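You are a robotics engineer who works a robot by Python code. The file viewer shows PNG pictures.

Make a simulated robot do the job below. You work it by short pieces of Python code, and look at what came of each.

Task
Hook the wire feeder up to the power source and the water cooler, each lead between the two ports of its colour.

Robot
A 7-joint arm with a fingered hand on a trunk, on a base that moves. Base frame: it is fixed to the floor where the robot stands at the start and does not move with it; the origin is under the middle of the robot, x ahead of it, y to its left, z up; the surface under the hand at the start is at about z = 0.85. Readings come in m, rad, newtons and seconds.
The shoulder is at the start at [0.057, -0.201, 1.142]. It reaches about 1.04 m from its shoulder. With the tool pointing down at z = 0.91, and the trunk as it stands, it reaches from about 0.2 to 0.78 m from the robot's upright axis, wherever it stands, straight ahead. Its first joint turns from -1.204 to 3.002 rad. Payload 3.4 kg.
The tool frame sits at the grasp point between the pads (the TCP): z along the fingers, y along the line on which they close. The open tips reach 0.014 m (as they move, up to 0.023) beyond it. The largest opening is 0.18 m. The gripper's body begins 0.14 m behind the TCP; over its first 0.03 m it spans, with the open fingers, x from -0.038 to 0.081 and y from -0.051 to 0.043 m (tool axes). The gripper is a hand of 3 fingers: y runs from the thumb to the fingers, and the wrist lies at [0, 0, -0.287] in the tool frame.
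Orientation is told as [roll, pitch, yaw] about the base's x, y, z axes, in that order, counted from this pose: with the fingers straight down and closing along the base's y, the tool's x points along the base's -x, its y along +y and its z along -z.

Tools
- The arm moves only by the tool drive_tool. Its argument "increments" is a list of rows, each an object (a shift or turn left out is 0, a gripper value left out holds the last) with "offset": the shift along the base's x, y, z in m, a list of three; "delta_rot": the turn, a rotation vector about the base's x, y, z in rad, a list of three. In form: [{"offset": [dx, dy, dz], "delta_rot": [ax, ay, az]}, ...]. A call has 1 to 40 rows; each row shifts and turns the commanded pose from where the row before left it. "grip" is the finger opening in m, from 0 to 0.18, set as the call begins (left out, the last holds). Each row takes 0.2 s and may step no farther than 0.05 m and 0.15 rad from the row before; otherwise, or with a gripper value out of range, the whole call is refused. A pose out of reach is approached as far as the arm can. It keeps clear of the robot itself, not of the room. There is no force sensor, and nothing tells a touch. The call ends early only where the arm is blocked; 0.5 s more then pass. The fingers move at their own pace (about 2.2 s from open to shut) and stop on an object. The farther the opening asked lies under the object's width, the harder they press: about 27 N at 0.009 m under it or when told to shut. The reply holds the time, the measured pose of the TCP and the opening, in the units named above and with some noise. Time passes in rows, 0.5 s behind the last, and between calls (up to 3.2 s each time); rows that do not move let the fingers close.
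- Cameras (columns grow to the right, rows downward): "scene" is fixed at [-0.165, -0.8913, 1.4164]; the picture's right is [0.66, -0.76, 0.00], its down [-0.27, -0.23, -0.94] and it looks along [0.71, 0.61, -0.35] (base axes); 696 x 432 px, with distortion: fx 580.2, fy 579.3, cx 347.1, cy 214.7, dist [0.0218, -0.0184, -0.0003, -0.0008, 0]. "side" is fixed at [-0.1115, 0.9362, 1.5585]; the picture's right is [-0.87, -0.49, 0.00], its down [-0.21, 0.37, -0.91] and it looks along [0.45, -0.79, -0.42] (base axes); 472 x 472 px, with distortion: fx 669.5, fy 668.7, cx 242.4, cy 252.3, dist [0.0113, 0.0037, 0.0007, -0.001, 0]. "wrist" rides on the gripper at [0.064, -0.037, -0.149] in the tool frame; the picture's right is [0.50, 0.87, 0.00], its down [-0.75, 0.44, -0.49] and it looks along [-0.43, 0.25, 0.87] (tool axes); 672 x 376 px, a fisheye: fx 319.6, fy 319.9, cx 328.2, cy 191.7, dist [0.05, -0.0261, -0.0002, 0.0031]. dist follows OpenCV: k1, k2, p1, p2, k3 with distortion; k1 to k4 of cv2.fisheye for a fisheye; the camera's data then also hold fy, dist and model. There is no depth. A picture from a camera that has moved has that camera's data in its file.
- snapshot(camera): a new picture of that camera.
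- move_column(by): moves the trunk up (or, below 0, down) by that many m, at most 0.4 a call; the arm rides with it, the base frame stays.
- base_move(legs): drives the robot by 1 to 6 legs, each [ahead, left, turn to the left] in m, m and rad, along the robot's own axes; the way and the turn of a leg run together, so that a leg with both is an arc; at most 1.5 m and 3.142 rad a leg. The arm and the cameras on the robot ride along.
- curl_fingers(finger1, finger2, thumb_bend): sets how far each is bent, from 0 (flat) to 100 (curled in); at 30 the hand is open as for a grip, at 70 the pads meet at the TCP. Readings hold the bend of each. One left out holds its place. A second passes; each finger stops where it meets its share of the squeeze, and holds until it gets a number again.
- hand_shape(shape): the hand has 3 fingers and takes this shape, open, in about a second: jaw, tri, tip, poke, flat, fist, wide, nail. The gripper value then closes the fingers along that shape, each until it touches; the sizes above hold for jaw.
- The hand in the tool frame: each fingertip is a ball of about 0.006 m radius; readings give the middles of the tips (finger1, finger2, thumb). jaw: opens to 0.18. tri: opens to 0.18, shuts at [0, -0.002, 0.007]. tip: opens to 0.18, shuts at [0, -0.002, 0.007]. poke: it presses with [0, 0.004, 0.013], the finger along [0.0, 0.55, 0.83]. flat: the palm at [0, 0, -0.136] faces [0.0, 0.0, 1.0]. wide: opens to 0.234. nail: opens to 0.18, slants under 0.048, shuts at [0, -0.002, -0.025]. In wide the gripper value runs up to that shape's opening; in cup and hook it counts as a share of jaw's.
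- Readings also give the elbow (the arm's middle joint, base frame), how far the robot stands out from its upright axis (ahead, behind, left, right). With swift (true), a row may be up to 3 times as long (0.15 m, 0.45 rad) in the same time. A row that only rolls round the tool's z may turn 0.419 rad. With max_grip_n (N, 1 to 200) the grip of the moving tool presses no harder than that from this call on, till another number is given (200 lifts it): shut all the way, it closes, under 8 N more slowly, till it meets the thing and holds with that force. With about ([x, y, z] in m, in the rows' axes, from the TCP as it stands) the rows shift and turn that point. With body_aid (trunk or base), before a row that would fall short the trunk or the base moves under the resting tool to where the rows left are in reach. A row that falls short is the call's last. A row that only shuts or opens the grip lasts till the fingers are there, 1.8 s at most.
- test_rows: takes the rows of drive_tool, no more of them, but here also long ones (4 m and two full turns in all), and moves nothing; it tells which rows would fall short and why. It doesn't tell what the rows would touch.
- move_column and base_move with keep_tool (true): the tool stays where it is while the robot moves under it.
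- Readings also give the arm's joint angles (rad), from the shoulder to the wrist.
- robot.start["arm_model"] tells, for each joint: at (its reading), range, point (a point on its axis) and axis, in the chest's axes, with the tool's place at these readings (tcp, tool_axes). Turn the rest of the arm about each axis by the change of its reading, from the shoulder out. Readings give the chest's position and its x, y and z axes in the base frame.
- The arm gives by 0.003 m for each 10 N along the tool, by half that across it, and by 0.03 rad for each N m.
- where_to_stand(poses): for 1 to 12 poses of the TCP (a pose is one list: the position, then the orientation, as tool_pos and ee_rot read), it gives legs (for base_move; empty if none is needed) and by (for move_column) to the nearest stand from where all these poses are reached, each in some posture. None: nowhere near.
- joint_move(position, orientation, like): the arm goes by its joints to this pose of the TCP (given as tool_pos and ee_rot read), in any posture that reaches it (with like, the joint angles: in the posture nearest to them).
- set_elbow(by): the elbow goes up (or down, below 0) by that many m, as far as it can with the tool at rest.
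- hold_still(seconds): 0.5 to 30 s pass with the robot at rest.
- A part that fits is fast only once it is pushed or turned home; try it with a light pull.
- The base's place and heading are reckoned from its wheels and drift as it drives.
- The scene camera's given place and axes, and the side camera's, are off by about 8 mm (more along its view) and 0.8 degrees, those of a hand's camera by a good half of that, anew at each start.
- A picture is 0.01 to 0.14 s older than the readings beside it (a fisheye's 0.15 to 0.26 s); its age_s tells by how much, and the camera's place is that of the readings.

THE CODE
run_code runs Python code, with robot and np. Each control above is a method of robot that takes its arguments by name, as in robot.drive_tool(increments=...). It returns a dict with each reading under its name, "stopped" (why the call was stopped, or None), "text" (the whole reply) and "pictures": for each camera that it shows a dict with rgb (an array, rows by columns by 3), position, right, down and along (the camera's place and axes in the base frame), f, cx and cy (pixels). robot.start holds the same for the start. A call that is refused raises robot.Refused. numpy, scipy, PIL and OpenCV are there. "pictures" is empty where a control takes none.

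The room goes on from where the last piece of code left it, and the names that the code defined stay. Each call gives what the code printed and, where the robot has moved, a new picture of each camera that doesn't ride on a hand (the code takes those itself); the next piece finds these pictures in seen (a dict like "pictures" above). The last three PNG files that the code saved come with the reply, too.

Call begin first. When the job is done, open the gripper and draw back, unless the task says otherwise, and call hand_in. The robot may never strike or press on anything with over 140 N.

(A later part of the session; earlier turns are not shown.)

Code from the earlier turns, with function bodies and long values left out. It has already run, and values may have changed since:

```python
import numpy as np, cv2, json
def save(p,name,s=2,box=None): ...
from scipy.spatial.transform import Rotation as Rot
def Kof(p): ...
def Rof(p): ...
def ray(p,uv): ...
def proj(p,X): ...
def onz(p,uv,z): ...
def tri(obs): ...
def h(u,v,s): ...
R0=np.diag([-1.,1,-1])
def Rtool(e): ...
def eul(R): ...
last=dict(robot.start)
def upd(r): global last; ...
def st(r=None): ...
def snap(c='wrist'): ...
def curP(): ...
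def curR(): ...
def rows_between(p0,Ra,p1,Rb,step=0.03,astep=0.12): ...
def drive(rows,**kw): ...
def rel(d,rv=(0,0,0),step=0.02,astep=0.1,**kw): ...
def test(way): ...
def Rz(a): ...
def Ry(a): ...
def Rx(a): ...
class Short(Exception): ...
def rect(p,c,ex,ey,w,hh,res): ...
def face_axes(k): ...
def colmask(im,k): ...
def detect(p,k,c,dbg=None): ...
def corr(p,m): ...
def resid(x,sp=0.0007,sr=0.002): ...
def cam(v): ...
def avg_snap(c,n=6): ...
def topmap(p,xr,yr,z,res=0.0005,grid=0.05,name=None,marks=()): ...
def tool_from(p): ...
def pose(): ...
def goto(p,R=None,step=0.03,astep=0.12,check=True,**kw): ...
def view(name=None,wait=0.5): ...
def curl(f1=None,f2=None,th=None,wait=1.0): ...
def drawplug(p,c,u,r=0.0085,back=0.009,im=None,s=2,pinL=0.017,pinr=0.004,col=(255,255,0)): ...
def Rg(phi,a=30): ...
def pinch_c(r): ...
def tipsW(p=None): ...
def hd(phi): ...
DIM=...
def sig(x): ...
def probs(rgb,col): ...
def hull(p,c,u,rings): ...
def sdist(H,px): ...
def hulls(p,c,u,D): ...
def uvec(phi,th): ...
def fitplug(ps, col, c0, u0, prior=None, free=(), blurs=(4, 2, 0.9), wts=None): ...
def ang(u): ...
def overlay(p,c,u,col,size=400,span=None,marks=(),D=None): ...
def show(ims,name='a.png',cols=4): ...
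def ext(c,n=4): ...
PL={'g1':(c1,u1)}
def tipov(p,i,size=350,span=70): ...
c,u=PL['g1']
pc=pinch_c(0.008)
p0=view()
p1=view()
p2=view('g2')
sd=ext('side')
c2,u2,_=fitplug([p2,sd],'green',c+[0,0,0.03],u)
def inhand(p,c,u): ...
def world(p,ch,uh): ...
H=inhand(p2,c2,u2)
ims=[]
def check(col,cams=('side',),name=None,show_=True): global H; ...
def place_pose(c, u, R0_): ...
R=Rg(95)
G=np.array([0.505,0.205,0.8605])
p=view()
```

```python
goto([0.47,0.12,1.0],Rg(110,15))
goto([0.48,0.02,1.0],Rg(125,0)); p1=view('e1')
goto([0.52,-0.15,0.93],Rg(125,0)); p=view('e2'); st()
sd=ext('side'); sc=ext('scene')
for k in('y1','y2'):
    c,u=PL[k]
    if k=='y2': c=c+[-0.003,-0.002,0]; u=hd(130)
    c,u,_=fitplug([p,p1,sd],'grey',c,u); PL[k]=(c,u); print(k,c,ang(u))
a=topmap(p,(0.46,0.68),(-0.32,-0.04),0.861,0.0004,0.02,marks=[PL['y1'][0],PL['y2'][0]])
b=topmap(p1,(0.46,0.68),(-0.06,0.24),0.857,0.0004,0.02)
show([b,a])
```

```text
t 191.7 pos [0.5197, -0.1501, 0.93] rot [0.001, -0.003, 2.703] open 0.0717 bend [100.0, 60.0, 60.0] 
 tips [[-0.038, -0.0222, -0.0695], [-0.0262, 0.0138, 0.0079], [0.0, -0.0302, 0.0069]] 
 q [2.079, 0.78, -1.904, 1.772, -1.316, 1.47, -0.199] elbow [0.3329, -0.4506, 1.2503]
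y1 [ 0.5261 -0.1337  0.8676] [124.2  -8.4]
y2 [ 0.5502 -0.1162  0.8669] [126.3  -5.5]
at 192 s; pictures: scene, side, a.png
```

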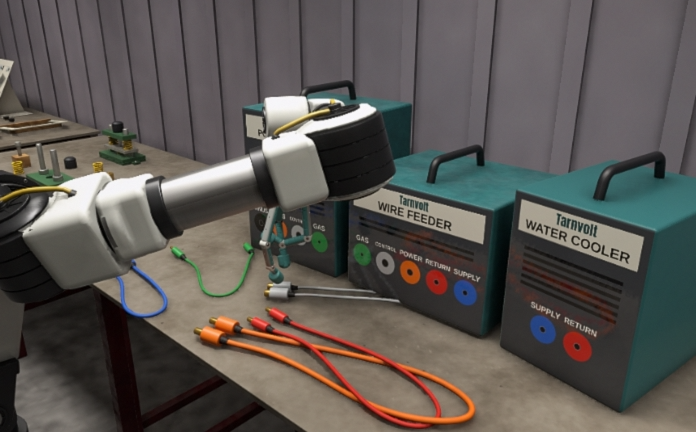

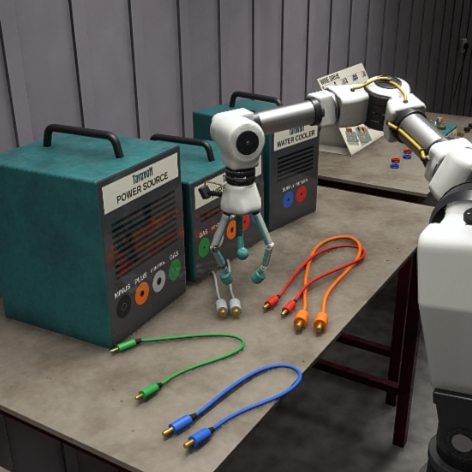

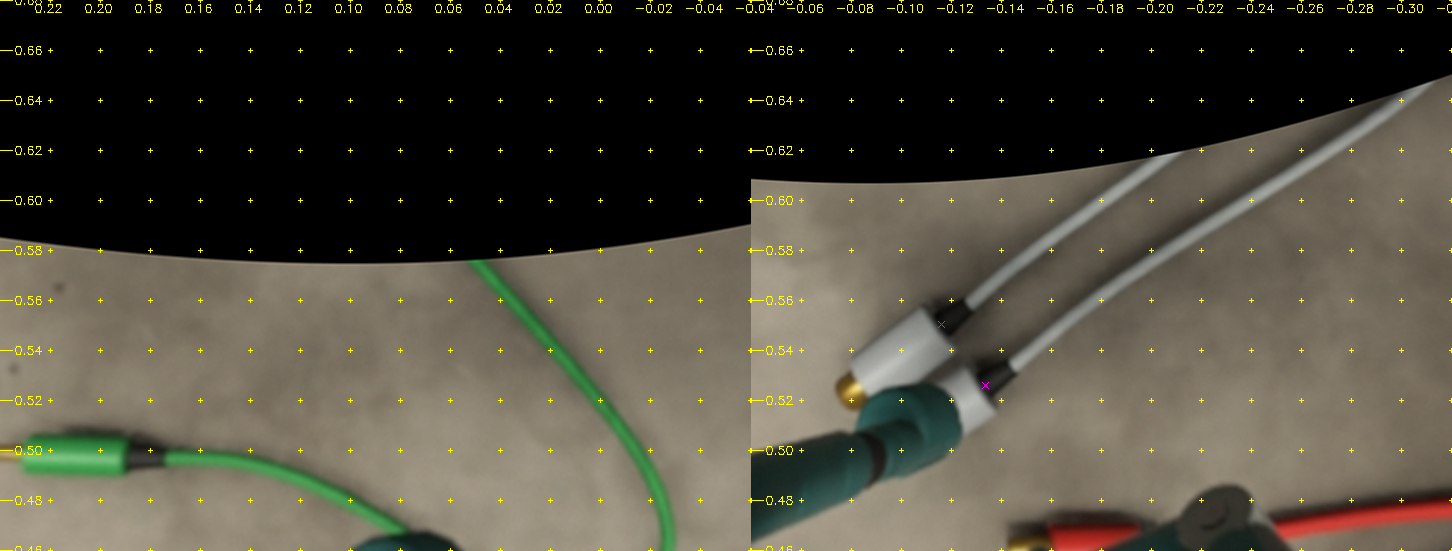

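```python
rel([0,0,0.03])
upd(robot.hand_shape(shape='poke')); upd(robot.hold_still(seconds=1)); st()
Rp=Rz(125)@R0   # tool y = base heading 215
Rp=Rz(35)@R0    # tool y along heading 125
print(Rp[:,1]); Rp2=Rz(215)@R0
print(test([([0.55,-0.145,0.93],Rp2)]))
p=view(); save(p,'a.png',1.2); save(ext('side'),'b.png',3,(170,190,320,340))
```

```text
t 195.3 pos [0.5188, -0.1495, 0.9599] rot [-0.001, -0.003, 2.703] open 0.0001 bend [74.0, 74.0, 70.0] 
 tips [[0.0128, 0.0082, -0.0453], [-0.0134, 0.0078, -0.0461], [-0.0002, 0.001, 0.0079]] 
 q [2.112, 0.777, -1.887, 1.752, -1.279, 1.511, -0.211] elbow [0.3273, -0.4513, 1.2629]
[-0.5736  0.8192  0.    ]
every row is in reach
fingertips at the last pose, as now bent (base frame): [[0.565, -0.145, 0.976], [0.543, -0.161, 0.976], [0.55, -0.146, 0.923]]
at 196 s; pictures: scene, side, a.png, b.png
```

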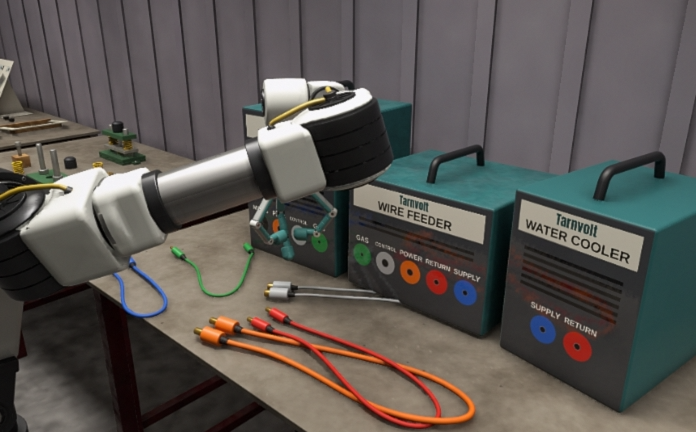

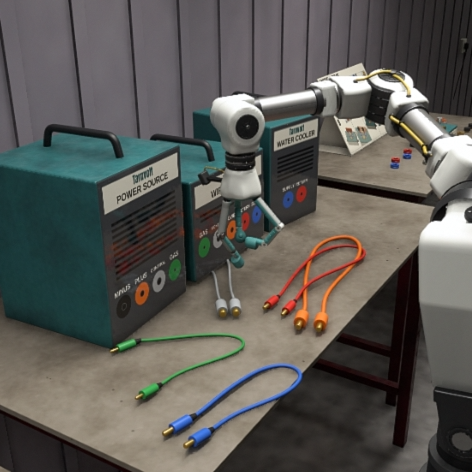

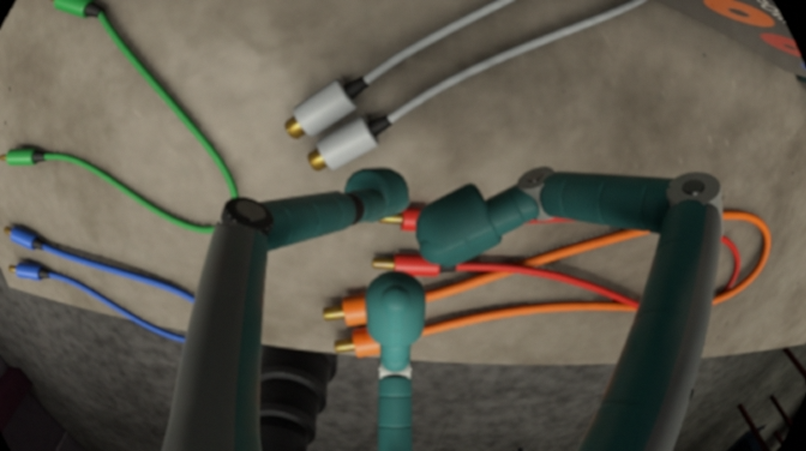

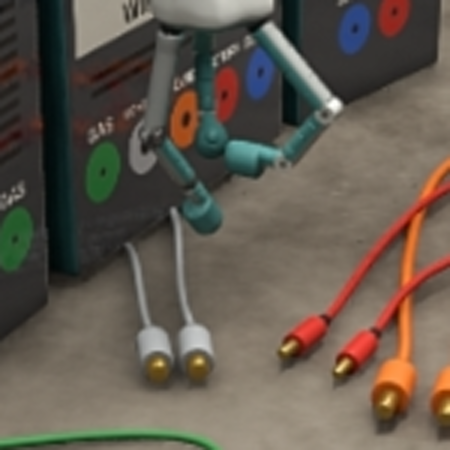

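```python
R=Ry(-15)@Rz(35)@R0; tip=np.array([0,0.001,0.0079])
A=np.array([0.552,-0.1425,0.8612])
goto([0.5,-0.15,0.95],Rz(95)@R0)
goto(A+[0,0,0.04]-R@tip,R,step=0.02)
goto(A-R@tip,R,step=0.008); p0=view(); print(p0['tp']+p0['tR']@tip)
rel(0.028*hd(35),step=0.007); p1=view(); print(last['stands out'])
rel(-0.008*hd(35)); rel([-0.02,0,0.06]); st()
goto([0.49,-0.13,0.93],Rg(125,0)); p=view('e3')
show([p0['rgb'],p1['rgb']],'b.png')
topmap(p,(0.46,0.64),(-0.24,-0.02),0.863,0.0004,0.02,'a.png');
```

```text
goto err [-0.002  -0.0011  0.0024] 0.002 None
[ 0.5502 -0.1437  0.8634]
[0.606, 0.255, 0.238, 0.517]
t 207.7 pos [0.5475, -0.132, 0.9284] rot [-0.152, -0.215, 0.628] open 0.0001 bend [74.0, 74.0, 70.0] 
 tips [[0.0128, 0.0082, -0.0453], [-0.0134, 0.0078, -0.0461], [-0.0002, 0.001, 0.0079]] 
 q [2.236, 0.763, -2.026, 1.923, -1.475, 1.258, 2.059] elbow [0.3204, -0.4445, 1.2774]
at 212 s; pictures: scene, side, b.png, a.png
```

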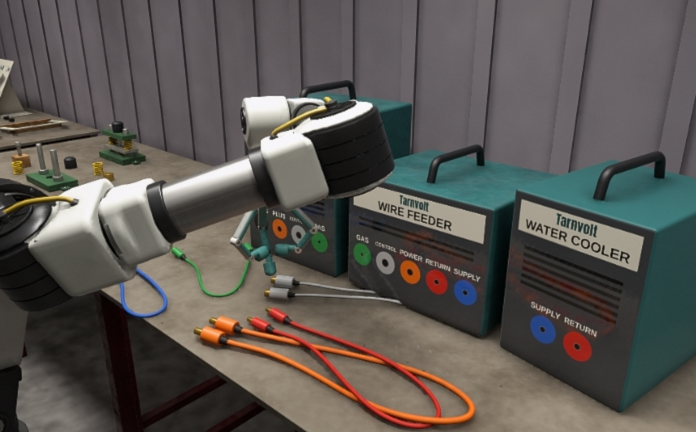

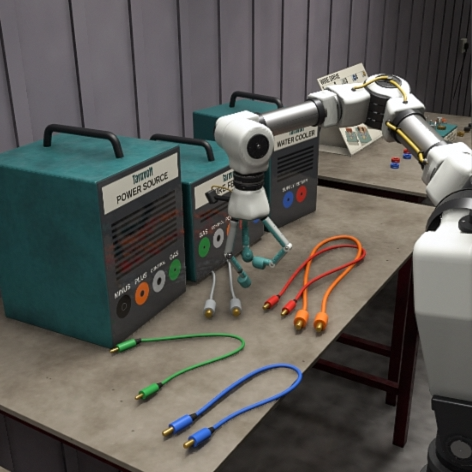

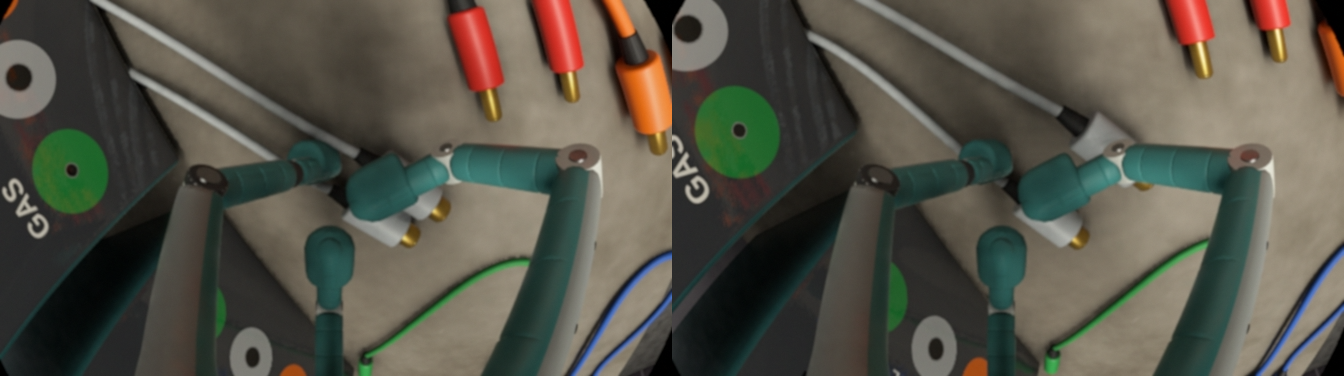

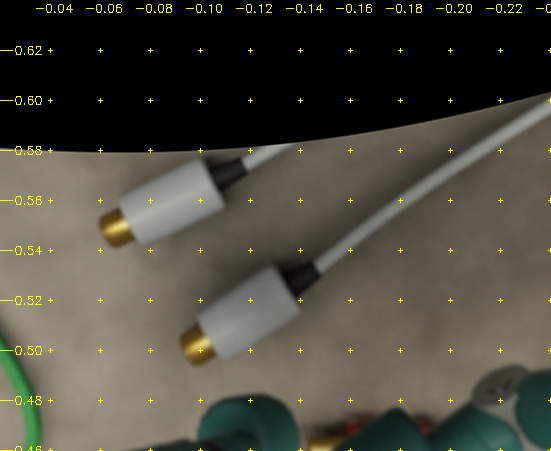

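```python
curl(None,45,45); curl(100,None,None); curl(None,61,61)
c=np.array([0.5243,-0.1335,0.862]); u=hd(124)
G=c+0.016*u; G[2]=0.8625; R=Rg(124,0); pc=pinch_c(0.010)
goto(G+[0,0,0.035]-R@pc,R,step=0.02); goto(G-R@pc,R,step=0.008)
p0=view(); print(p0['tp']+p0['tR']@pc-G)
curl(None,72,66); st(); p1=view()
ref_sc=avg_snap('scene',4)['rgb']
def shift(box,ref=None,cam_='scene',n=3,cur=None):
    ref=ref_sc if ref is None else ref
    cur=avg_snap(cam_,n)['rgb'] if cur is None else cur
    a=cv2.cvtColor(ref,cv2.COLOR_RGB2GRAY).astype(np.float32); b=cv2.cvtColor(cur,cv2.COLOR_RGB2GRAY).astype(np.float32)
    t=a[box[1]:box[3],box[0]:box[2]]; m=25
    r=cv2.matchTemplate(b[box[1]-m:box[3]+m,box[0]-m:box[2]+m],t,cv2.TM_CCOEFF_NORMED); _,mx,_,loc=cv2.minMaxLoc(r)
    W=np.array([[1,0,box[0]+loc[0]-m],[0,1,box[1]+loc[1]-m]],np.float32)
    try: _,W=cv2.findTransformECC(t,b,W,cv2.MOTION_TRANSLATION,(3,50,1e-5),None,3)
    except cv2.error: pass
    return np.round([W[0,2]-box[0],W[1,2]-box[1],mx],2)
BWF=(400,245,482,310)
a0=pose()[0]
for i in range(1,7):
    rel(0.004*hd(123)); tp,_=pose(); s=shift(BWF)
    print(i*4,'moved',round((tp-a0)@hd(123)*1000,1),'tips',last['fingertips'][1:],'feeder px',s)
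    if np.hypot(*s[:2])>0.8 or i*0.004-(tp-a0)@hd(123)>0.004: break
p2=view()
show([q['rgb'][40:260,150:520] for q in(p0,p1,p2)])
```

```text
[0.0008 0.0005 0.0001]
t 224.3 pos [0.5199, -0.1274, 0.8697] rot [0.002, 0.0, 2.69] open 0.0703 bend [100.0, 66.0, 66.0] 
 tips [[-0.0367, -0.0224, -0.0706], [-0.008, 0.0171, 0.0073], [0.0002, -0.0123, 0.0061]] 
 q [2.077, 0.717, -2.0, 1.791, -1.339, 1.344, -0.133] elbow [0.3535, -0.431, 1.231]
4 moved 3.6 tips [[-0.008, 0.0171, 0.0073], [0.0002, -0.0123, 0.0061]] feeder px [0.04 0.02 1.  ]
8 moved 5.9 tips [[-0.0091, 0.0178, 0.0079], [0.0008, -0.0108, 0.0053]] feeder px [ 0.09 -0.23  0.98]
12 moved 8.7 tips [[-0.0083, 0.0205, 0.0082], [-0.0003, -0.0092, 0.0047]] feeder px [ 0.09 -0.22  0.98]
16 moved 12.1 tips [[-0.0076, 0.0195, 0.0077], [-0.0002, -0.0079, 0.0052]] feeder px [ 0.08 -0.24  0.98]
20 moved 15.1 tips [[-0.0086, 0.0209, 0.0075], [-0.0002, -0.0082, 0.0048]] feeder px [ 0.09 -0.22  0.98]
at 232 s; pictures: scene, side, a.png
```

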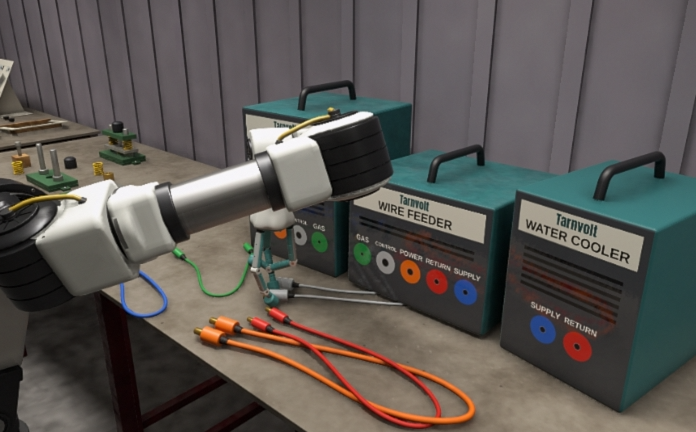

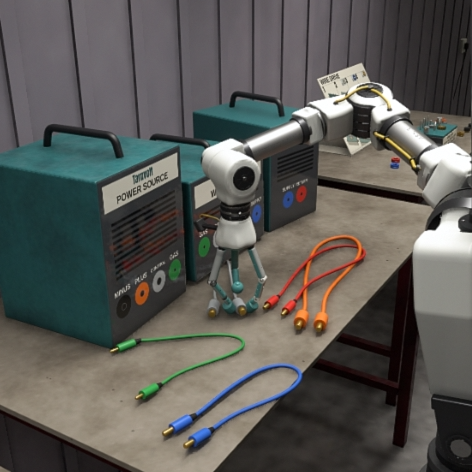

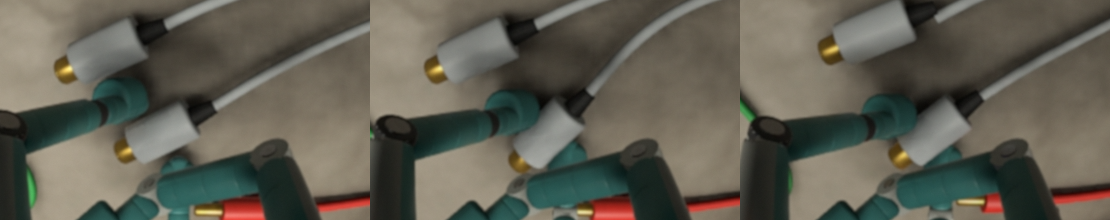

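```python
sc=ext('scene'); sd=ext('side')
ims=[topmap(q,(0.48,0.67),(-0.34,-0.04),0.858,0.0004,0.02) for q in (p0,p2)]
show(ims)
a=cv2.resize(ref_sc[250:330,250:450],None,fx=4,fy=4,interpolation=cv2.INTER_CUBIC); b=cv2.resize(sc['rgb'][250:330,250:450],None,fx=4,fy=4,interpolation=cv2.INTER_CUBIC)
show([a,b],'b.png')
print(Rot.from_matrix(p2['tR']@p1['tR'].T).as_rotvec(), p2['tp']-p1['tp'])
```

```text
[ 0.001   0.0018 -0.0045] [-0.0103  0.0121  0.0012]
at 236 s; pictures: a.png, b.png
```

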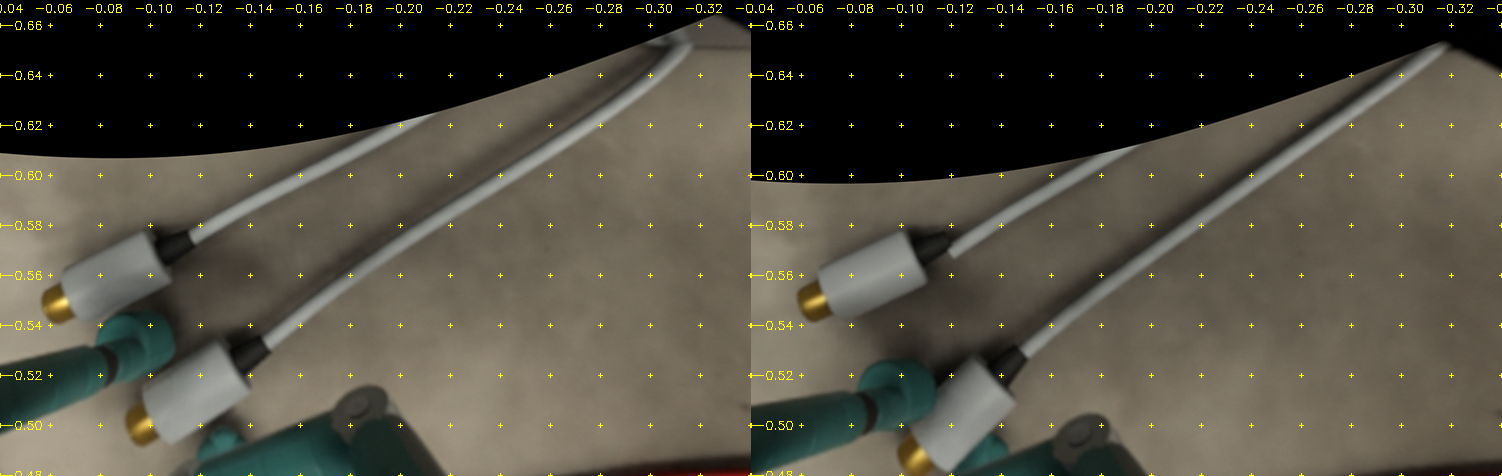

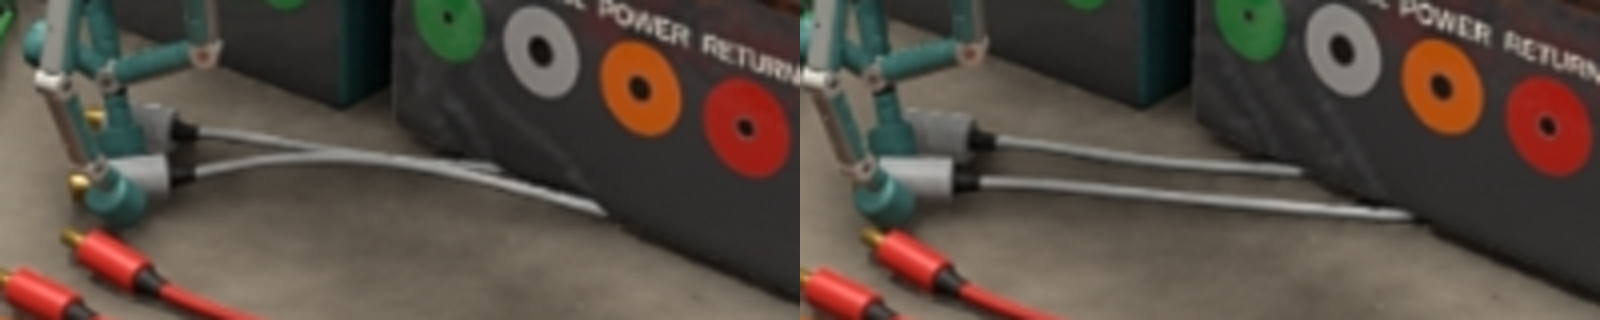

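```python
rel(-0.007*hd(123)); curl(None,59,61); rel([0,0,0.05],step=0.015); goto([0.47,-0.15,1.0],Rg(125,0))
def tri2(obs):
    A=np.zeros((2,2));b=np.zeros(2)
    for p,uv in obs:
        d=ray(p,uv)[:2];d/=np.linalg.norm(d);M=np.eye(2)-np.outer(d,d);A+=M;b+=M@p['position'][:2]
    return np.linalg.solve(A,b)
print('wall',tri2([(cam('d3'),h(589,42,2)),(cam('d4'),h(462,41,2)),(cam('d5'),h(741,50,2))]))
print('wall',tri2([(cam('d3'),h(811,44,2)),(cam('d4'),h(667,41,2)),(cam('d5'),h(937,57,2))]))
print('wall',tri2([(cam('d3'),h(860,44,2)),(cam('d4'),h(721,41,2))]))
# handle
print('feet',tri([(cam('d4'),h(487,422,2)),(cam('d5'),h(845,1181-752,2)),(cam('d2'),h(671,228,2))]),tri([(cam('d4'),h(511,142,2)),(cam('d5'),h(838,915-752,2))]))
for v in('d4','d5'): print(onz(cam(v),h(*{'d4':(479,270),'d5':(861,1040-752)}[v],2),1.13),onz(cam(v),h(*{'d4':(479,270),'d5':(861,1040-752)}[v],2),1.14))
print('corners top',[onz(cam('d3'),h(*uv,2),z) for uv,z in(((413,1290-752),1.092),((919,1297-752),1.092),((419,849-752),1.087),((928,861-752),1.087))])
print('ps',[onz(cam('d5'),h(*uv,2),1.185) for uv in((495,1274-752),(506,773-752))],'wc',[onz(cam('d4'),h(*uv,2),1.138) for uv in((834,526),(899,69))])
save(ext('scene'),'a.png',4,(330,120,560,260))
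```

```text
wall [ 1.0003 -0.2825]
wall [ 1.0013 -0.4441]
wall [ 1.0101 -0.4873]
feet (array([ 0.7043, -0.3377,  1.0942]), [0.9, 0.2, 0.9]) (array([ 0.8854, -0.3424,  1.0891]), [1.4, 1.3])
[ 0.7855 -0.34    1.13  ] [ 0.7827 -0.3429  1.14  ]
[ 0.7868 -0.3391  1.13  ] [ 0.7842 -0.3357  1.14  ]
corners top [array([ 0.659 , -0.1779,  1.092 ]), array([ 0.6532, -0.4981,  1.092 ]), array([ 0.9363, -0.1822,  1.087 ]), array([ 0.9303, -0.5036,  1.087 ])]
ps [array([ 0.6556, -0.1397,  1.185 ]), array([ 0.9319, -0.1295,  1.185 ])] wc [array([ 0.6496, -0.5308,  1.138 ]), array([ 0.9159, -0.5838,  1.138 ])]
at 246 s; pictures: scene, side, a.png
```

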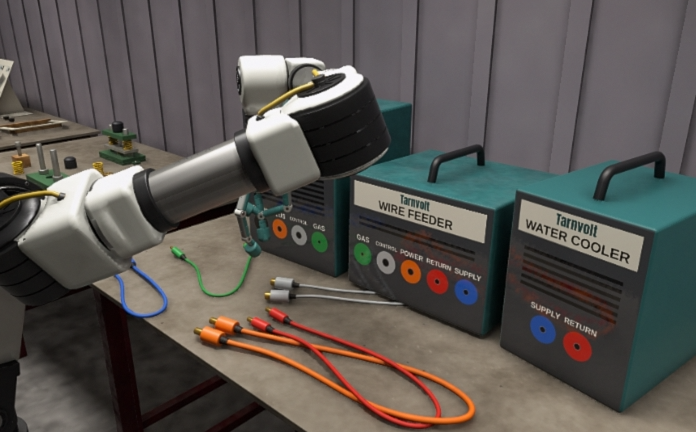

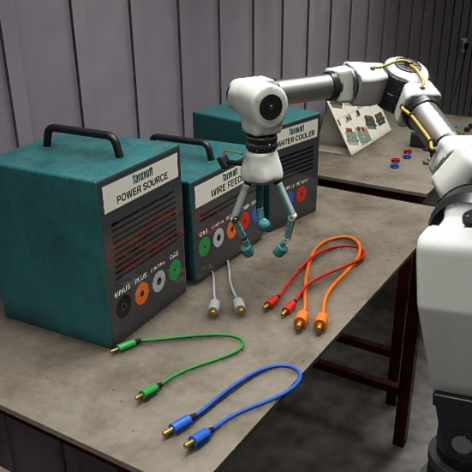

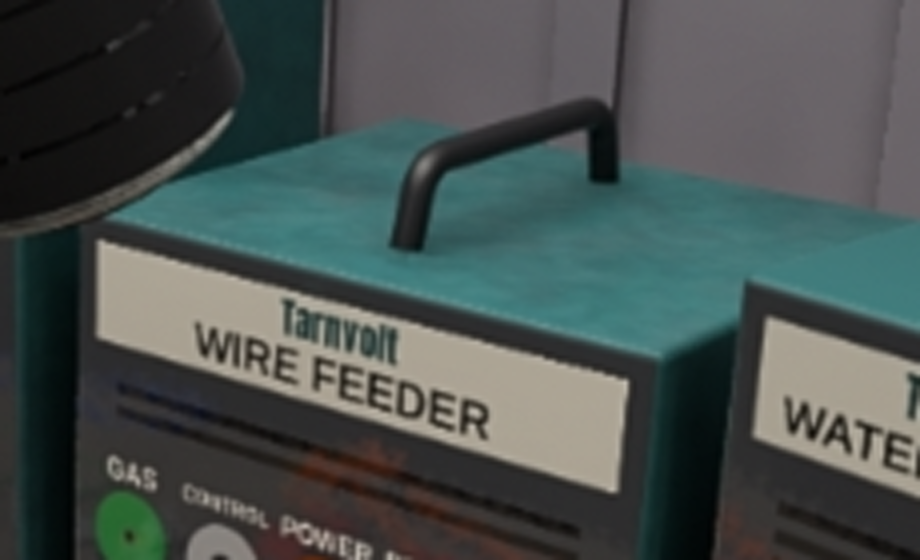

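```python
for yaw in (0,180):
    for P in ([[0.795,-0.34,1.084],[0.795,-0.34,1.2]],[[0.795,-0.34,1.084],[0.85,-0.34,1.13],[0.795,-0.34,1.2],[0.47,-0.34,1.12],[0.47,-0.6,1.1]]):
        r=robot.where_to_stand(poses=[p+list(eul(Rz(yaw)@R0)) for p in P]); print(yaw,r['text'])
print(test([([0.5,-0.34,1.25],Rz(180)@R0),([0.795,-0.34,1.2],Rz(180)@R0)]))
print(last['text'])
goto([0.42,-0.2,1.15],Rz(150)@R0); upd(robot.hand_shape(shape='jaw'))
goto([0.40,-0.15,1.15],Rz(150)@R0); p=view(); save(p,'a.png',2)
```

```text
0 legs: [[0.225, -0.075, 0.0]]
by: 0.0
0 legs: [[0.225, -0.075, 0.0]]
by: 0.0
180 legs: [[0.225, -0.075, 0.0]]
by: 0.0
180 legs: [[0.225, -0.075, 0.0]]
by: 0.0
would fall short: row 2 (row 2: joint 3, 6 at its end (1 is at the shoulder); short by 0.105 m and 0.0 rad; no clear posture reaches the last pose from here; it does with the base 0.2 m ahead and 0.0 to the left; it does with the tool turned by [0.0, -0.524, 0.0] rad about the base axes; with body_aid the robot looks for a place from which the rows are in reach)
fingertips at the last pose, as now bent (base frame): [[0.757, -0.318, 1.27], [0.767, -0.356, 1.193], [0.794, -0.313, 1.193]]
time: 246.0
tool_pos: [0.4708, -0.1494, 1.0019]
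ee_rot: [0.004, -0.002, 2.704]
opening: 0.0704
shape: fingers
bend: [100.0, 59.0, 61.0]
fingertips: [[-0.0367, -0.0224, -0.0706], [-0.027, 0.0159, 0.0065], [0.0002, -0.0272, 0.0065]]
joint angles: [2.255, 0.815, -1.897, 1.874, -1.189, 1.56, -0.138]
elbow: [0.3068, -0.4614, 1.2856]
joints allow a turn about the tool's z of: [3.316, -2.793]
trunk travel left (down, up): [-0.25, 0.293]
robot x, y, heading: [-0.0002, 0.0023, -0.005]
stands out: [0.576, 0.255, 0.238, 0.545]
chest position: [0.0401, -0.0048, 1.1436]
chest axes: [[0.992, 0.0005, -0.1263], [0.0, 1.0, 0.0042], [0.1263, -0.0042, 0.992]]
at 250 s; pictures: scene, side, a.png
```

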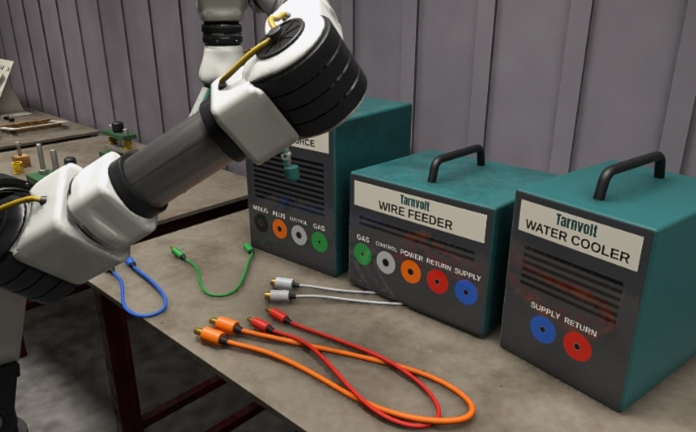

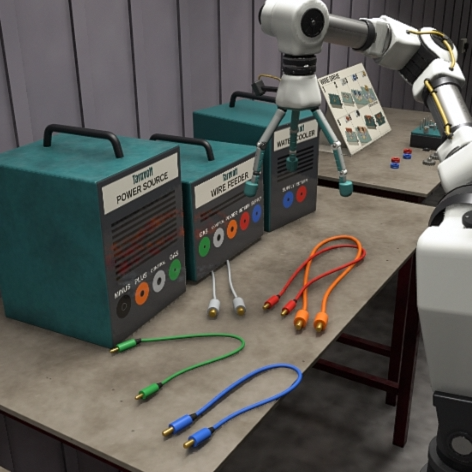

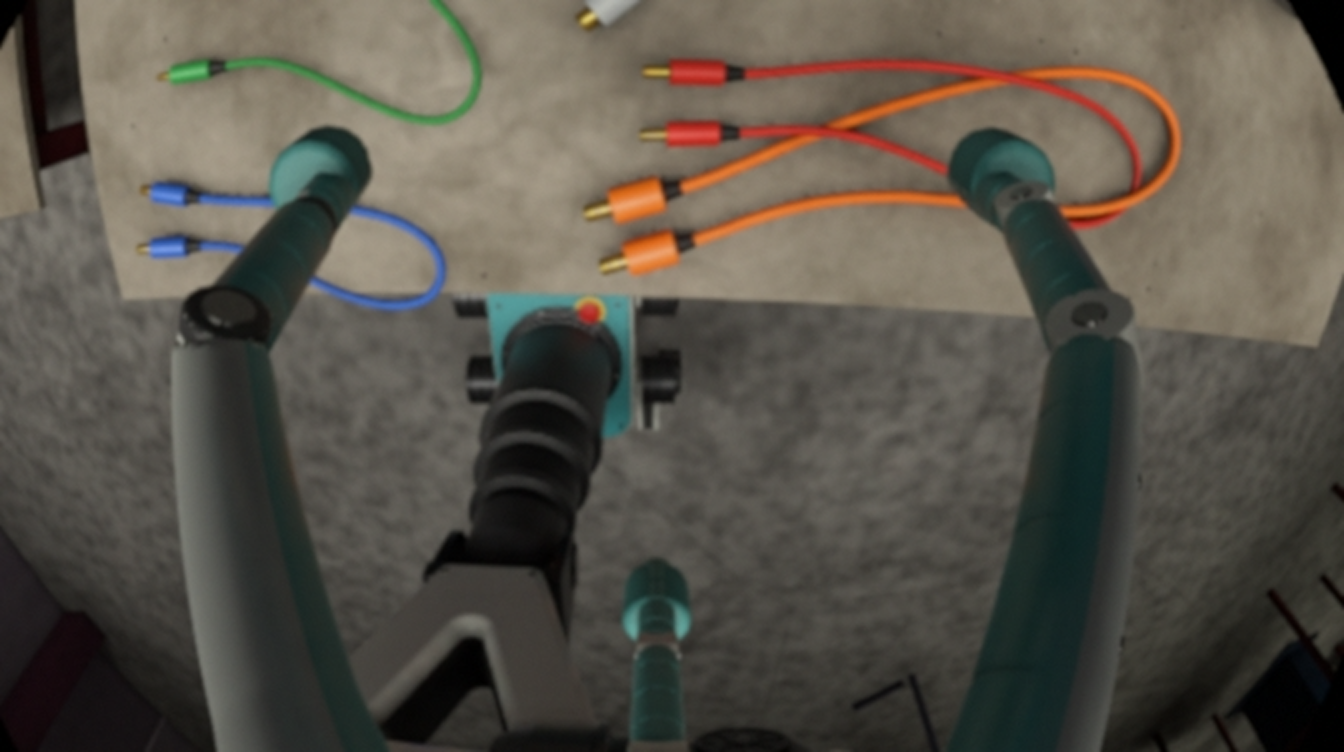

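```python
upd(robot.drive_tool(increments=[{}],grip=0.0)); 
R=Ry(-75)@Rz(150)@R0
print(test([([0.5,-0.3,1.13],Ry(-40)@Rz(150)@R0),([0.60,-0.34,1.078],R),([0.7,-0.34,1.078],R)]))
goto([0.5,-0.3,1.13],Ry(-40)@Rz(150)@R0); goto([0.60,-0.338,1.075],R); goto([0.632,-0.338,1.075],R,step=0.01); st()
ref_sc=avg_snap('scene',4)['rgb']; ref_sd=avg_snap('side',4)['rgb']
p=view(); save(p,'a.png',1.2)
```

```text
every row is in reach
fingertips at the last pose, as now bent (base frame): [[0.708, -0.346, 1.08], [0.706, -0.339, 1.066], [0.709, -0.332, 1.08]]
goto err [-0.0006  0.0035  0.0009] 0.003 None
t 261.1 pos [0.6322, -0.3392, 1.0758] rot [-1.085, 0.992, 1.99] open 0.0002 bend [71.0, 70.0, 71.0] 
 tips [[0.0015, 0.0055, 0.0078], [-0.0051, 0.0026, 0.0076], [0.0002, -0.002, 0.0057]] 
 q [2.241, 1.548, -1.902, 2.323, -2.51, 0.876, 0.086] elbow [0.0999, -0.588, 1.1523]
at 262 s; pictures: scene, side, a.png
```

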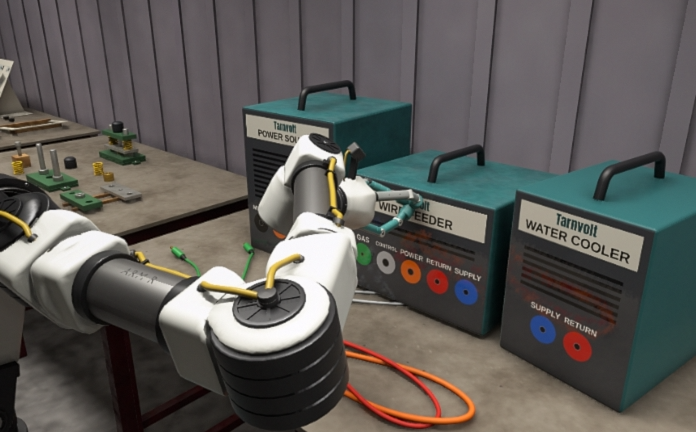

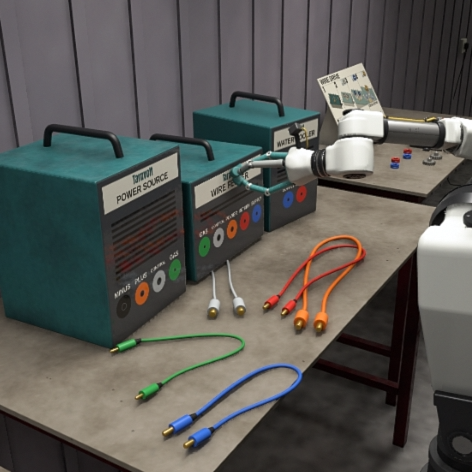

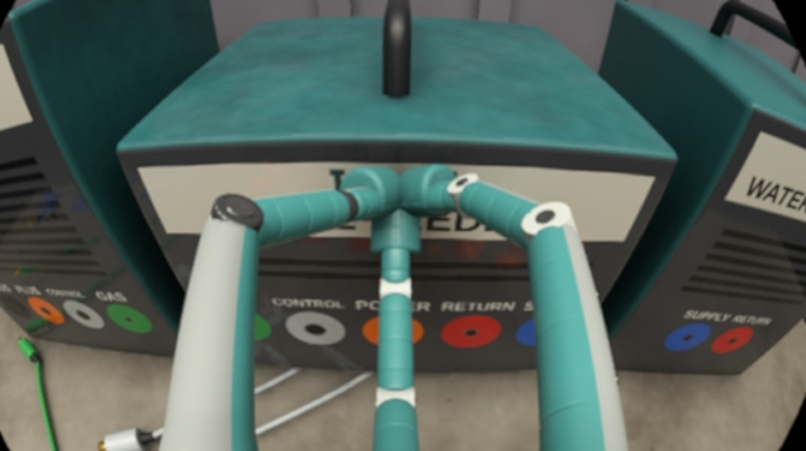

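```python
BTOP=(420,135,500,190); BLOW=(420,262,484,312)
a0=pose()[0]
for i in range(1,20):
    rel([0.002,0,0]); tp,tR=pose(); cur=avg_snap('scene',2)['rgb']; s1=shift(BTOP,cur=cur); s2=shift(BLOW,cur=cur)
    lag=i*0.002-(tp-a0)[0]
    print(i*2,'x',round(tp[0],4),'lag',round(lag*1000,1),'dz',round((tp-a0)[2]*1000,1),'tipz',[t[2] for t in last['fingertips']],'top',s1[:2],'low',s2[:2])
    if lag>0.012 or np.hypot(*s1[:2])>3 or last['stopped']: break
NP=i
```

```text
2 x 0.6336 lag 0.9 dz -1.0 tipz [0.0078, 0.0076, 0.0057] top [0.01 0.  ] low [0.02 0.03]
4 x 0.6349 lag 1.6 dz 0.5 tipz [0.0078, 0.0076, 0.0057] top [ 0. -0.] low [0.01 0.05]
6 x 0.6367 lag 1.7 dz 0.8 tipz [0.0078, 0.0076, 0.0057] top [0.01 0.  ] low [0.   0.05]
8 x 0.6392 lag 1.2 dz 0.9 tipz [0.0078, 0.0076, 0.0057] top [ 0.01 -0.01] low [0.01 0.04]
10 x 0.6393 lag 3.2 dz 1.4 tipz [0.0078, 0.0076, 0.0057] top [ 0.02 -0.01] low [0.   0.04]
12 x 0.642 lag 2.5 dz 1.2 tipz [0.0015, 0.0039, 0.0044] top [0.01 0.01] low [0.03 0.04]
14 x 0.6421 lag 4.4 dz 1.4 tipz [0.0021, 0.0031, 0.0044] top [ 0.01 -0.03] low [0.04 0.02]
16 x 0.6425 lag 6.0 dz 1.8 tipz [0.0021, 0.0038, 0.0044] top [ 0.01 -0.01] low [ 0.06 -0.03]
18 x 0.6428 lag 7.7 dz 1.8 tipz [0.0015, 0.0038, 0.0054] top [ 0.03 -0.02] low [ 0.05 -0.03]
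20 x 0.6429 lag 9.6 dz 1.9 tipz [0.0015, 0.0038, 0.0054] top [ 0.05 -0.05] low [ 0.06 -0.05]
22 x 0.6434 lag 11.1 dz 2.1 tipz [0.0015, 0.0034, 0.0037] top [ 0.05 -0.07] low [ 0.07 -0.08]
24 x 0.6439 lag 12.6 dz 2.4 tipz [0.0015, 0.0028, 0.0037] top [ 0.07 -0.09] low [ 0.1  -0.15]
at 270 s; pictures: scene, side
```

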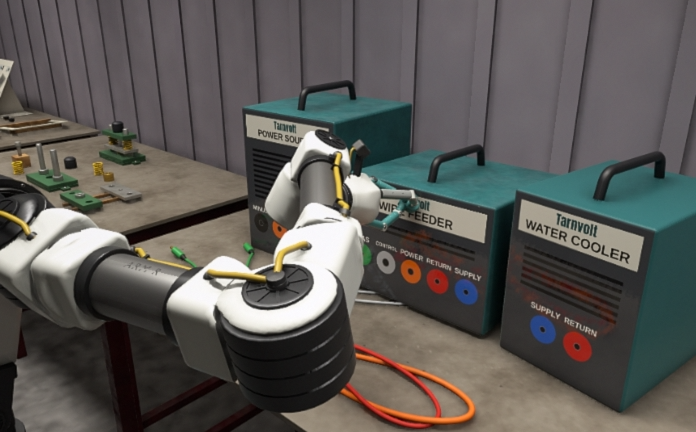

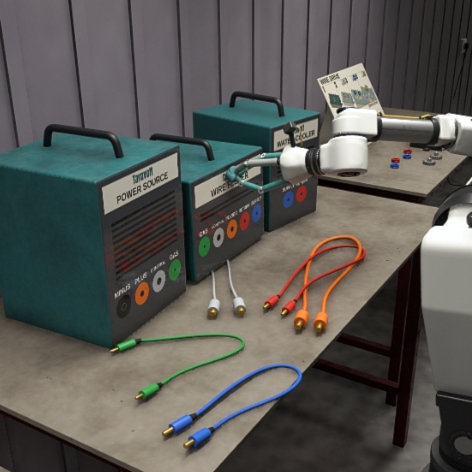

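```python
for i in range(NP+1,NP+9):
    rel([0.002,0,0]); tp,tR=pose(); cur=avg_snap('scene',2)['rgb']; s1=shift(BTOP,cur=cur); s2=shift(BLOW,cur=cur)
    lag=i*0.002-(tp-a0)[0]
    print(i*2,'x',round(tp[0],4),'lag',round(lag*1000,1),'dz',round((tp-a0)[2]*1000,1),'tipz',[t[2] for t in last['fingertips']],'top',s1[:2],'low',s2[:2],last['chest position'])
    if lag>0.020 or np.hypot(*s1[:2])>3 or last['stopped']: break
NP=i
```

```text
26 x 0.645 lag 13.4 dz 1.8 tipz [0.0015, 0.0028, 0.0037] top [ 0.07 -0.11] low [ 0.12 -0.14] [0.0355, -0.0057, 1.1433]
28 x 0.6453 lag 15.2 dz 1.9 tipz [0.0015, 0.0028, 0.0037] top [ 0.09 -0.1 ] low [ 0.1  -0.17] [0.0354, -0.0076, 1.1434]
30 x 0.6461 lag 16.4 dz 0.1 tipz [-0.0002, 0.0016, 0.002] top [ 0.11 -0.12] low [ 0.13 -0.22] [0.0353, -0.0077, 1.1433]
32 x 0.6465 lag 18.0 dz -3.2 tipz [-0.0014, -0.0005, 0.002] top [ 0.14 -0.19] low [ 0.19 -0.37] [0.0347, -0.0074, 1.1435]
34 x 0.6478 lag 18.7 dz -1.6 tipz [-0.0014, -0.0003, 0.002] top [ 0.15 -0.19] low [ 0.18 -0.4 ] [0.034, -0.008, 1.1424]
36 x 0.6482 lag 20.3 dz -1.6 tipz [-0.0005, -0.0007, 0.0012] top [ 0.19 -0.22] low [ 0.18 -0.39] [0.0336, -0.0079, 1.1424]
at 274 s; pictures: scene, side
```

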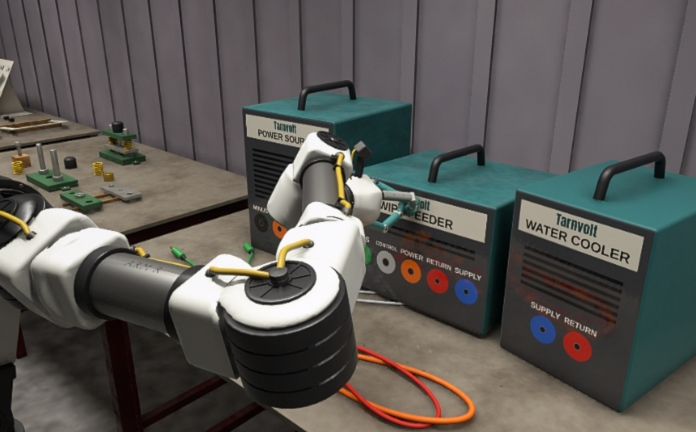

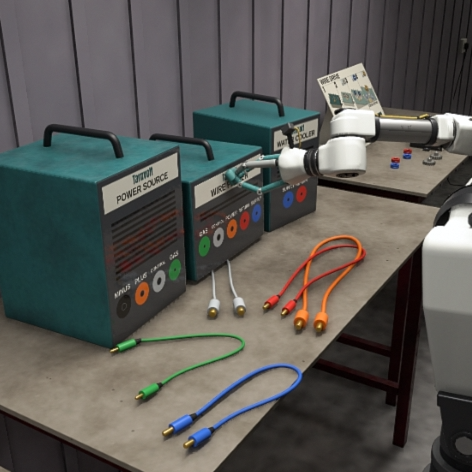

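```python
rel([-0.05,0,0],step=0.008); cur=avg_snap('scene',4)['rgb']; print(shift(BTOP,cur=cur),shift(BLOW,cur=cur))
goto([0.5,-0.25,1.08],Ry(-40)@Rz(150)@R0); upd(robot.drive_tool(increments=[{}],grip=0.18))
goto([0.52,-0.22,0.97],Ry(-30)@Rz(150)@R0); p=view('f1')
topmap(p,(0.46,0.68),(-0.36,-0.02),0.858,0.0003,0.02,'a.png');
```

```text
[ 0.02 -0.01  1.  ] [0.06 0.01 1.  ]
goto err [0.0006 0.004  0.0011] 0.005 None
at 282 s; pictures: scene, side, a.png
```

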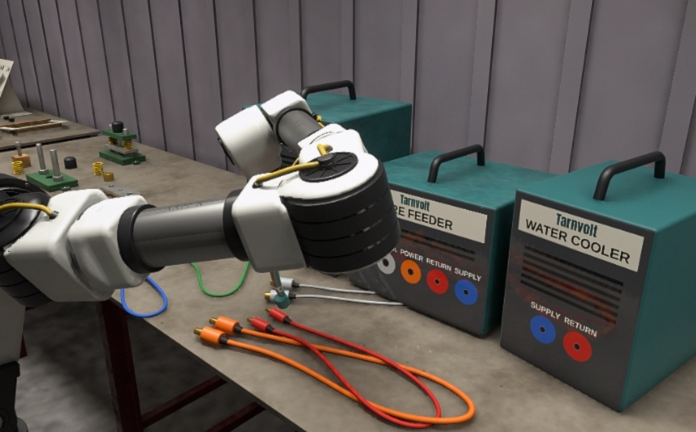

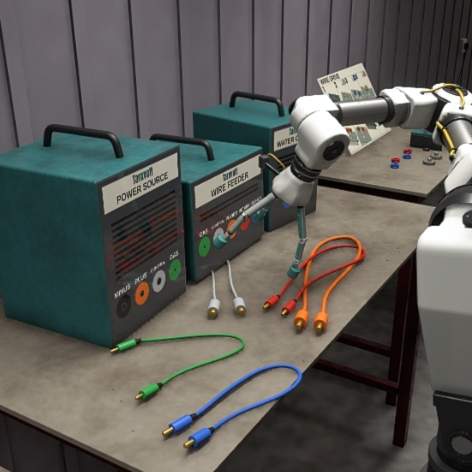

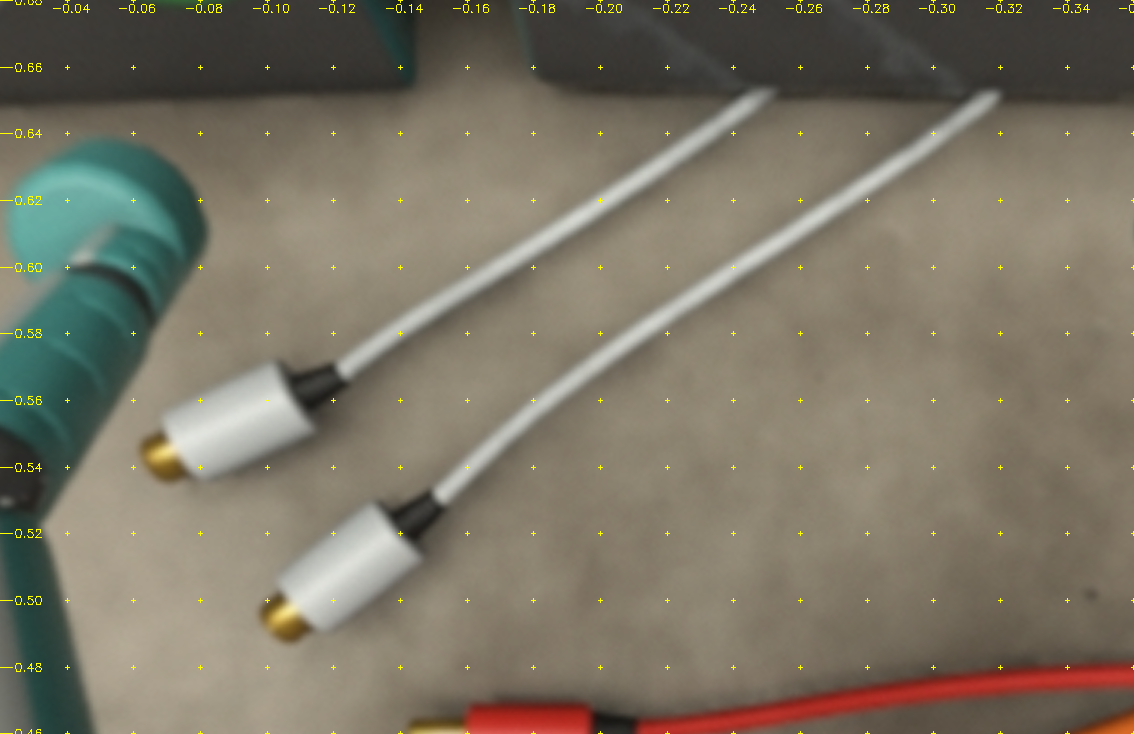

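```python
goto([0.47,-0.18,0.98],Rg(135,0))
curl(None,45,45); curl(100,None,None); curl(None,62,62)
c=np.array([0.5205,-0.139,0.862]); u=hd(128)
G=c-0.012*u; G[2]=0.861; R=Rg(135,0); pc=pinch_c(0.002)
goto(G+[0,0,0.035]-R@pc,R,step=0.02); p00=view(); goto(G-R@pc,R,step=0.008)
p0=view(); print(p0['tp']+p0['tR']@pc-G)
curl(None,74,71); st(); p1=view()
show([cv2.resize(q['rgb'][70:230,220:460],None,fx=2,fy=2,interpolation=cv2.INTER_CUBIC) for q in(p00,p0,p1)])
```

```text
[ 0.0008 -0.0001  0.0012]
t 297.5 pos [0.5306, -0.1526, 0.8686] rot [0.004, -0.002, 2.878] open 0.0731 bend [100.0, 72.0, 70.0] 
 tips [[-0.0379, -0.0211, -0.0702], [0.0018, 0.0081, 0.0019], [0.0002, -0.0075, 0.0077]] 
 q [1.993, 0.773, -1.92, 1.756, -1.393, 1.401, -0.377] elbow [0.3465, -0.4485, 1.217]
at 298 s; pictures: scene, side, a.png
```

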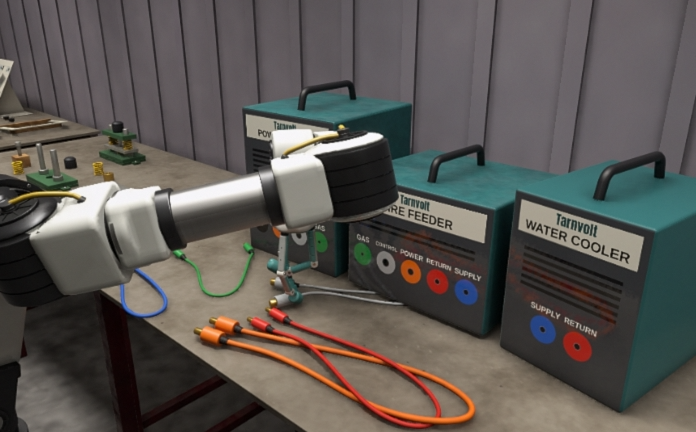

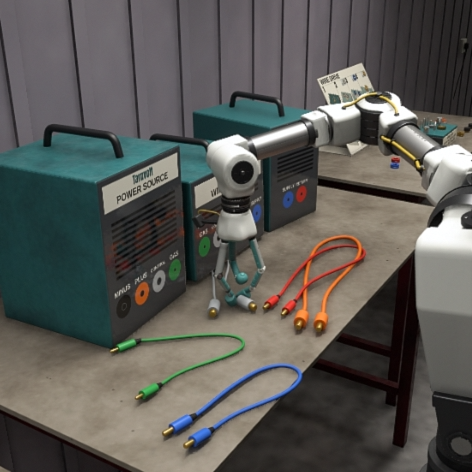

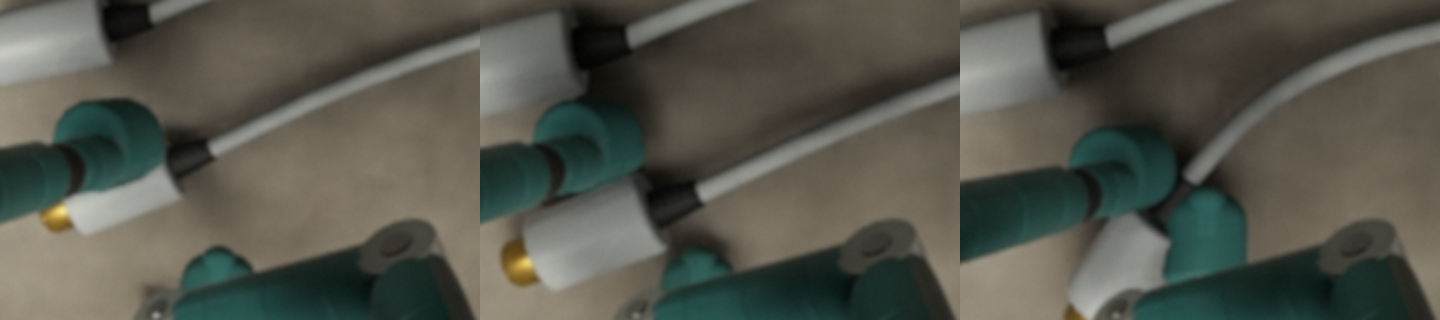

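```python
E=np.array([0.652,-0.317,0.853]); PD=uvec(np.radians(142),np.radians(20))
R=Rg(115,0); pcn=np.array([0,0,0.006])
goto(np.array([0.525,-0.165,0.89])-R@pcn,Rg(125,0),step=0.01)
goto(E+0.198*PD-R@pcn,R,step=0.01)
ref_sc=avg_snap('scene',4)['rgb']; a0=pose()[0]; cmd=0; ims=[]
def pull(n,step=0.003,maxlag=0.010,every=3):
    global cmd
    for i in range(n):
        rel(step*PD); cmd+=step; p=view(wait=0); s=shift(BLOW,n=2)
        lag=cmd-(p['tp']-a0)@PD
        print(round(cmd*1000),'lag',round(lag*1000,1),'tips',last['fingertips'][1:],'feeder',s[:2])
        stop=lag>maxlag or np.hypot(*s[:2])>3 or last['stopped']
        if i%every==every-1 or stop: ims.append(cv2.resize(p['rgb'][40:260,200:520],None,fx=1.25,fy=1.25,interpolation=cv2.INTER_CUBIC))
        if stop: break
pull(15); show(ims)
```

```text
3 lag 0.8 tips [[0.0104, -0.0034, -0.0028], [-0.0001, -0.0048, 0.0069]] feeder [0.03 0.03]
6 lag 0.0 tips [[0.0104, -0.0034, -0.0028], [-0.0001, -0.0048, 0.0069]] feeder [0.03 0.02]
9 lag 1.4 tips [[0.0104, -0.0034, -0.0028], [-0.0001, -0.0048, 0.0069]] feeder [0.03 0.03]
12 lag 1.1 tips [[0.0104, -0.0034, -0.0028], [-0.0001, -0.0048, 0.0069]] feeder [0.01 0.03]
15 lag 0.7 tips [[0.0104, -0.0034, -0.0028], [-0.0001, -0.0048, 0.0069]] feeder [0.02 0.03]
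18 lag -0.0 tips [[0.0104, -0.0034, -0.0028], [-0.0001, -0.0048, 0.0069]] feeder [0.01 0.02]
21 lag 1.0 tips [[0.0104, -0.0034, -0.0028], [-0.0001, -0.0048, 0.0069]] feeder [0.02 0.03]
24 lag 0.5 tips [[0.0104, -0.0034, -0.0028], [-0.0001, -0.0048, 0.0069]] feeder [0.01 0.03]
27 lag -0.6 tips [[0.0104, -0.0034, -0.0028], [-0.0001, -0.0048, 0.0069]] feeder [0.03 0.04]
30 lag -0.1 tips [[0.0104, -0.0034, -0.0028], [-0.0001, -0.0048, 0.0069]] feeder [0.03 0.05]
33 lag 0.5 tips [[0.0104, -0.0034, -0.0028], [-0.0001, -0.0048, 0.0069]] feeder [0.02 0.04]
36 lag 0.7 tips [[0.0104, -0.0034, -0.0028], [-0.0001, -0.0048, 0.0069]] feeder [0.02 0.05]
39 lag 1.2 tips [[0.0104, -0.0034, -0.0028], [-0.0001, -0.0048, 0.0069]] feeder [0.01 0.05]
42 lag 0.2 tips [[0.0104, -0.0034, -0.0028], [-0.0001, -0.0048, 0.0069]] feeder [0.01 0.05]
45 lag 0.2 tips [[0.0104, -0.0034, -0.0028], [-0.0001, -0.0048, 0.0069]] feeder [0.02 0.04]
at 311 s; pictures: scene, side, a.png
```

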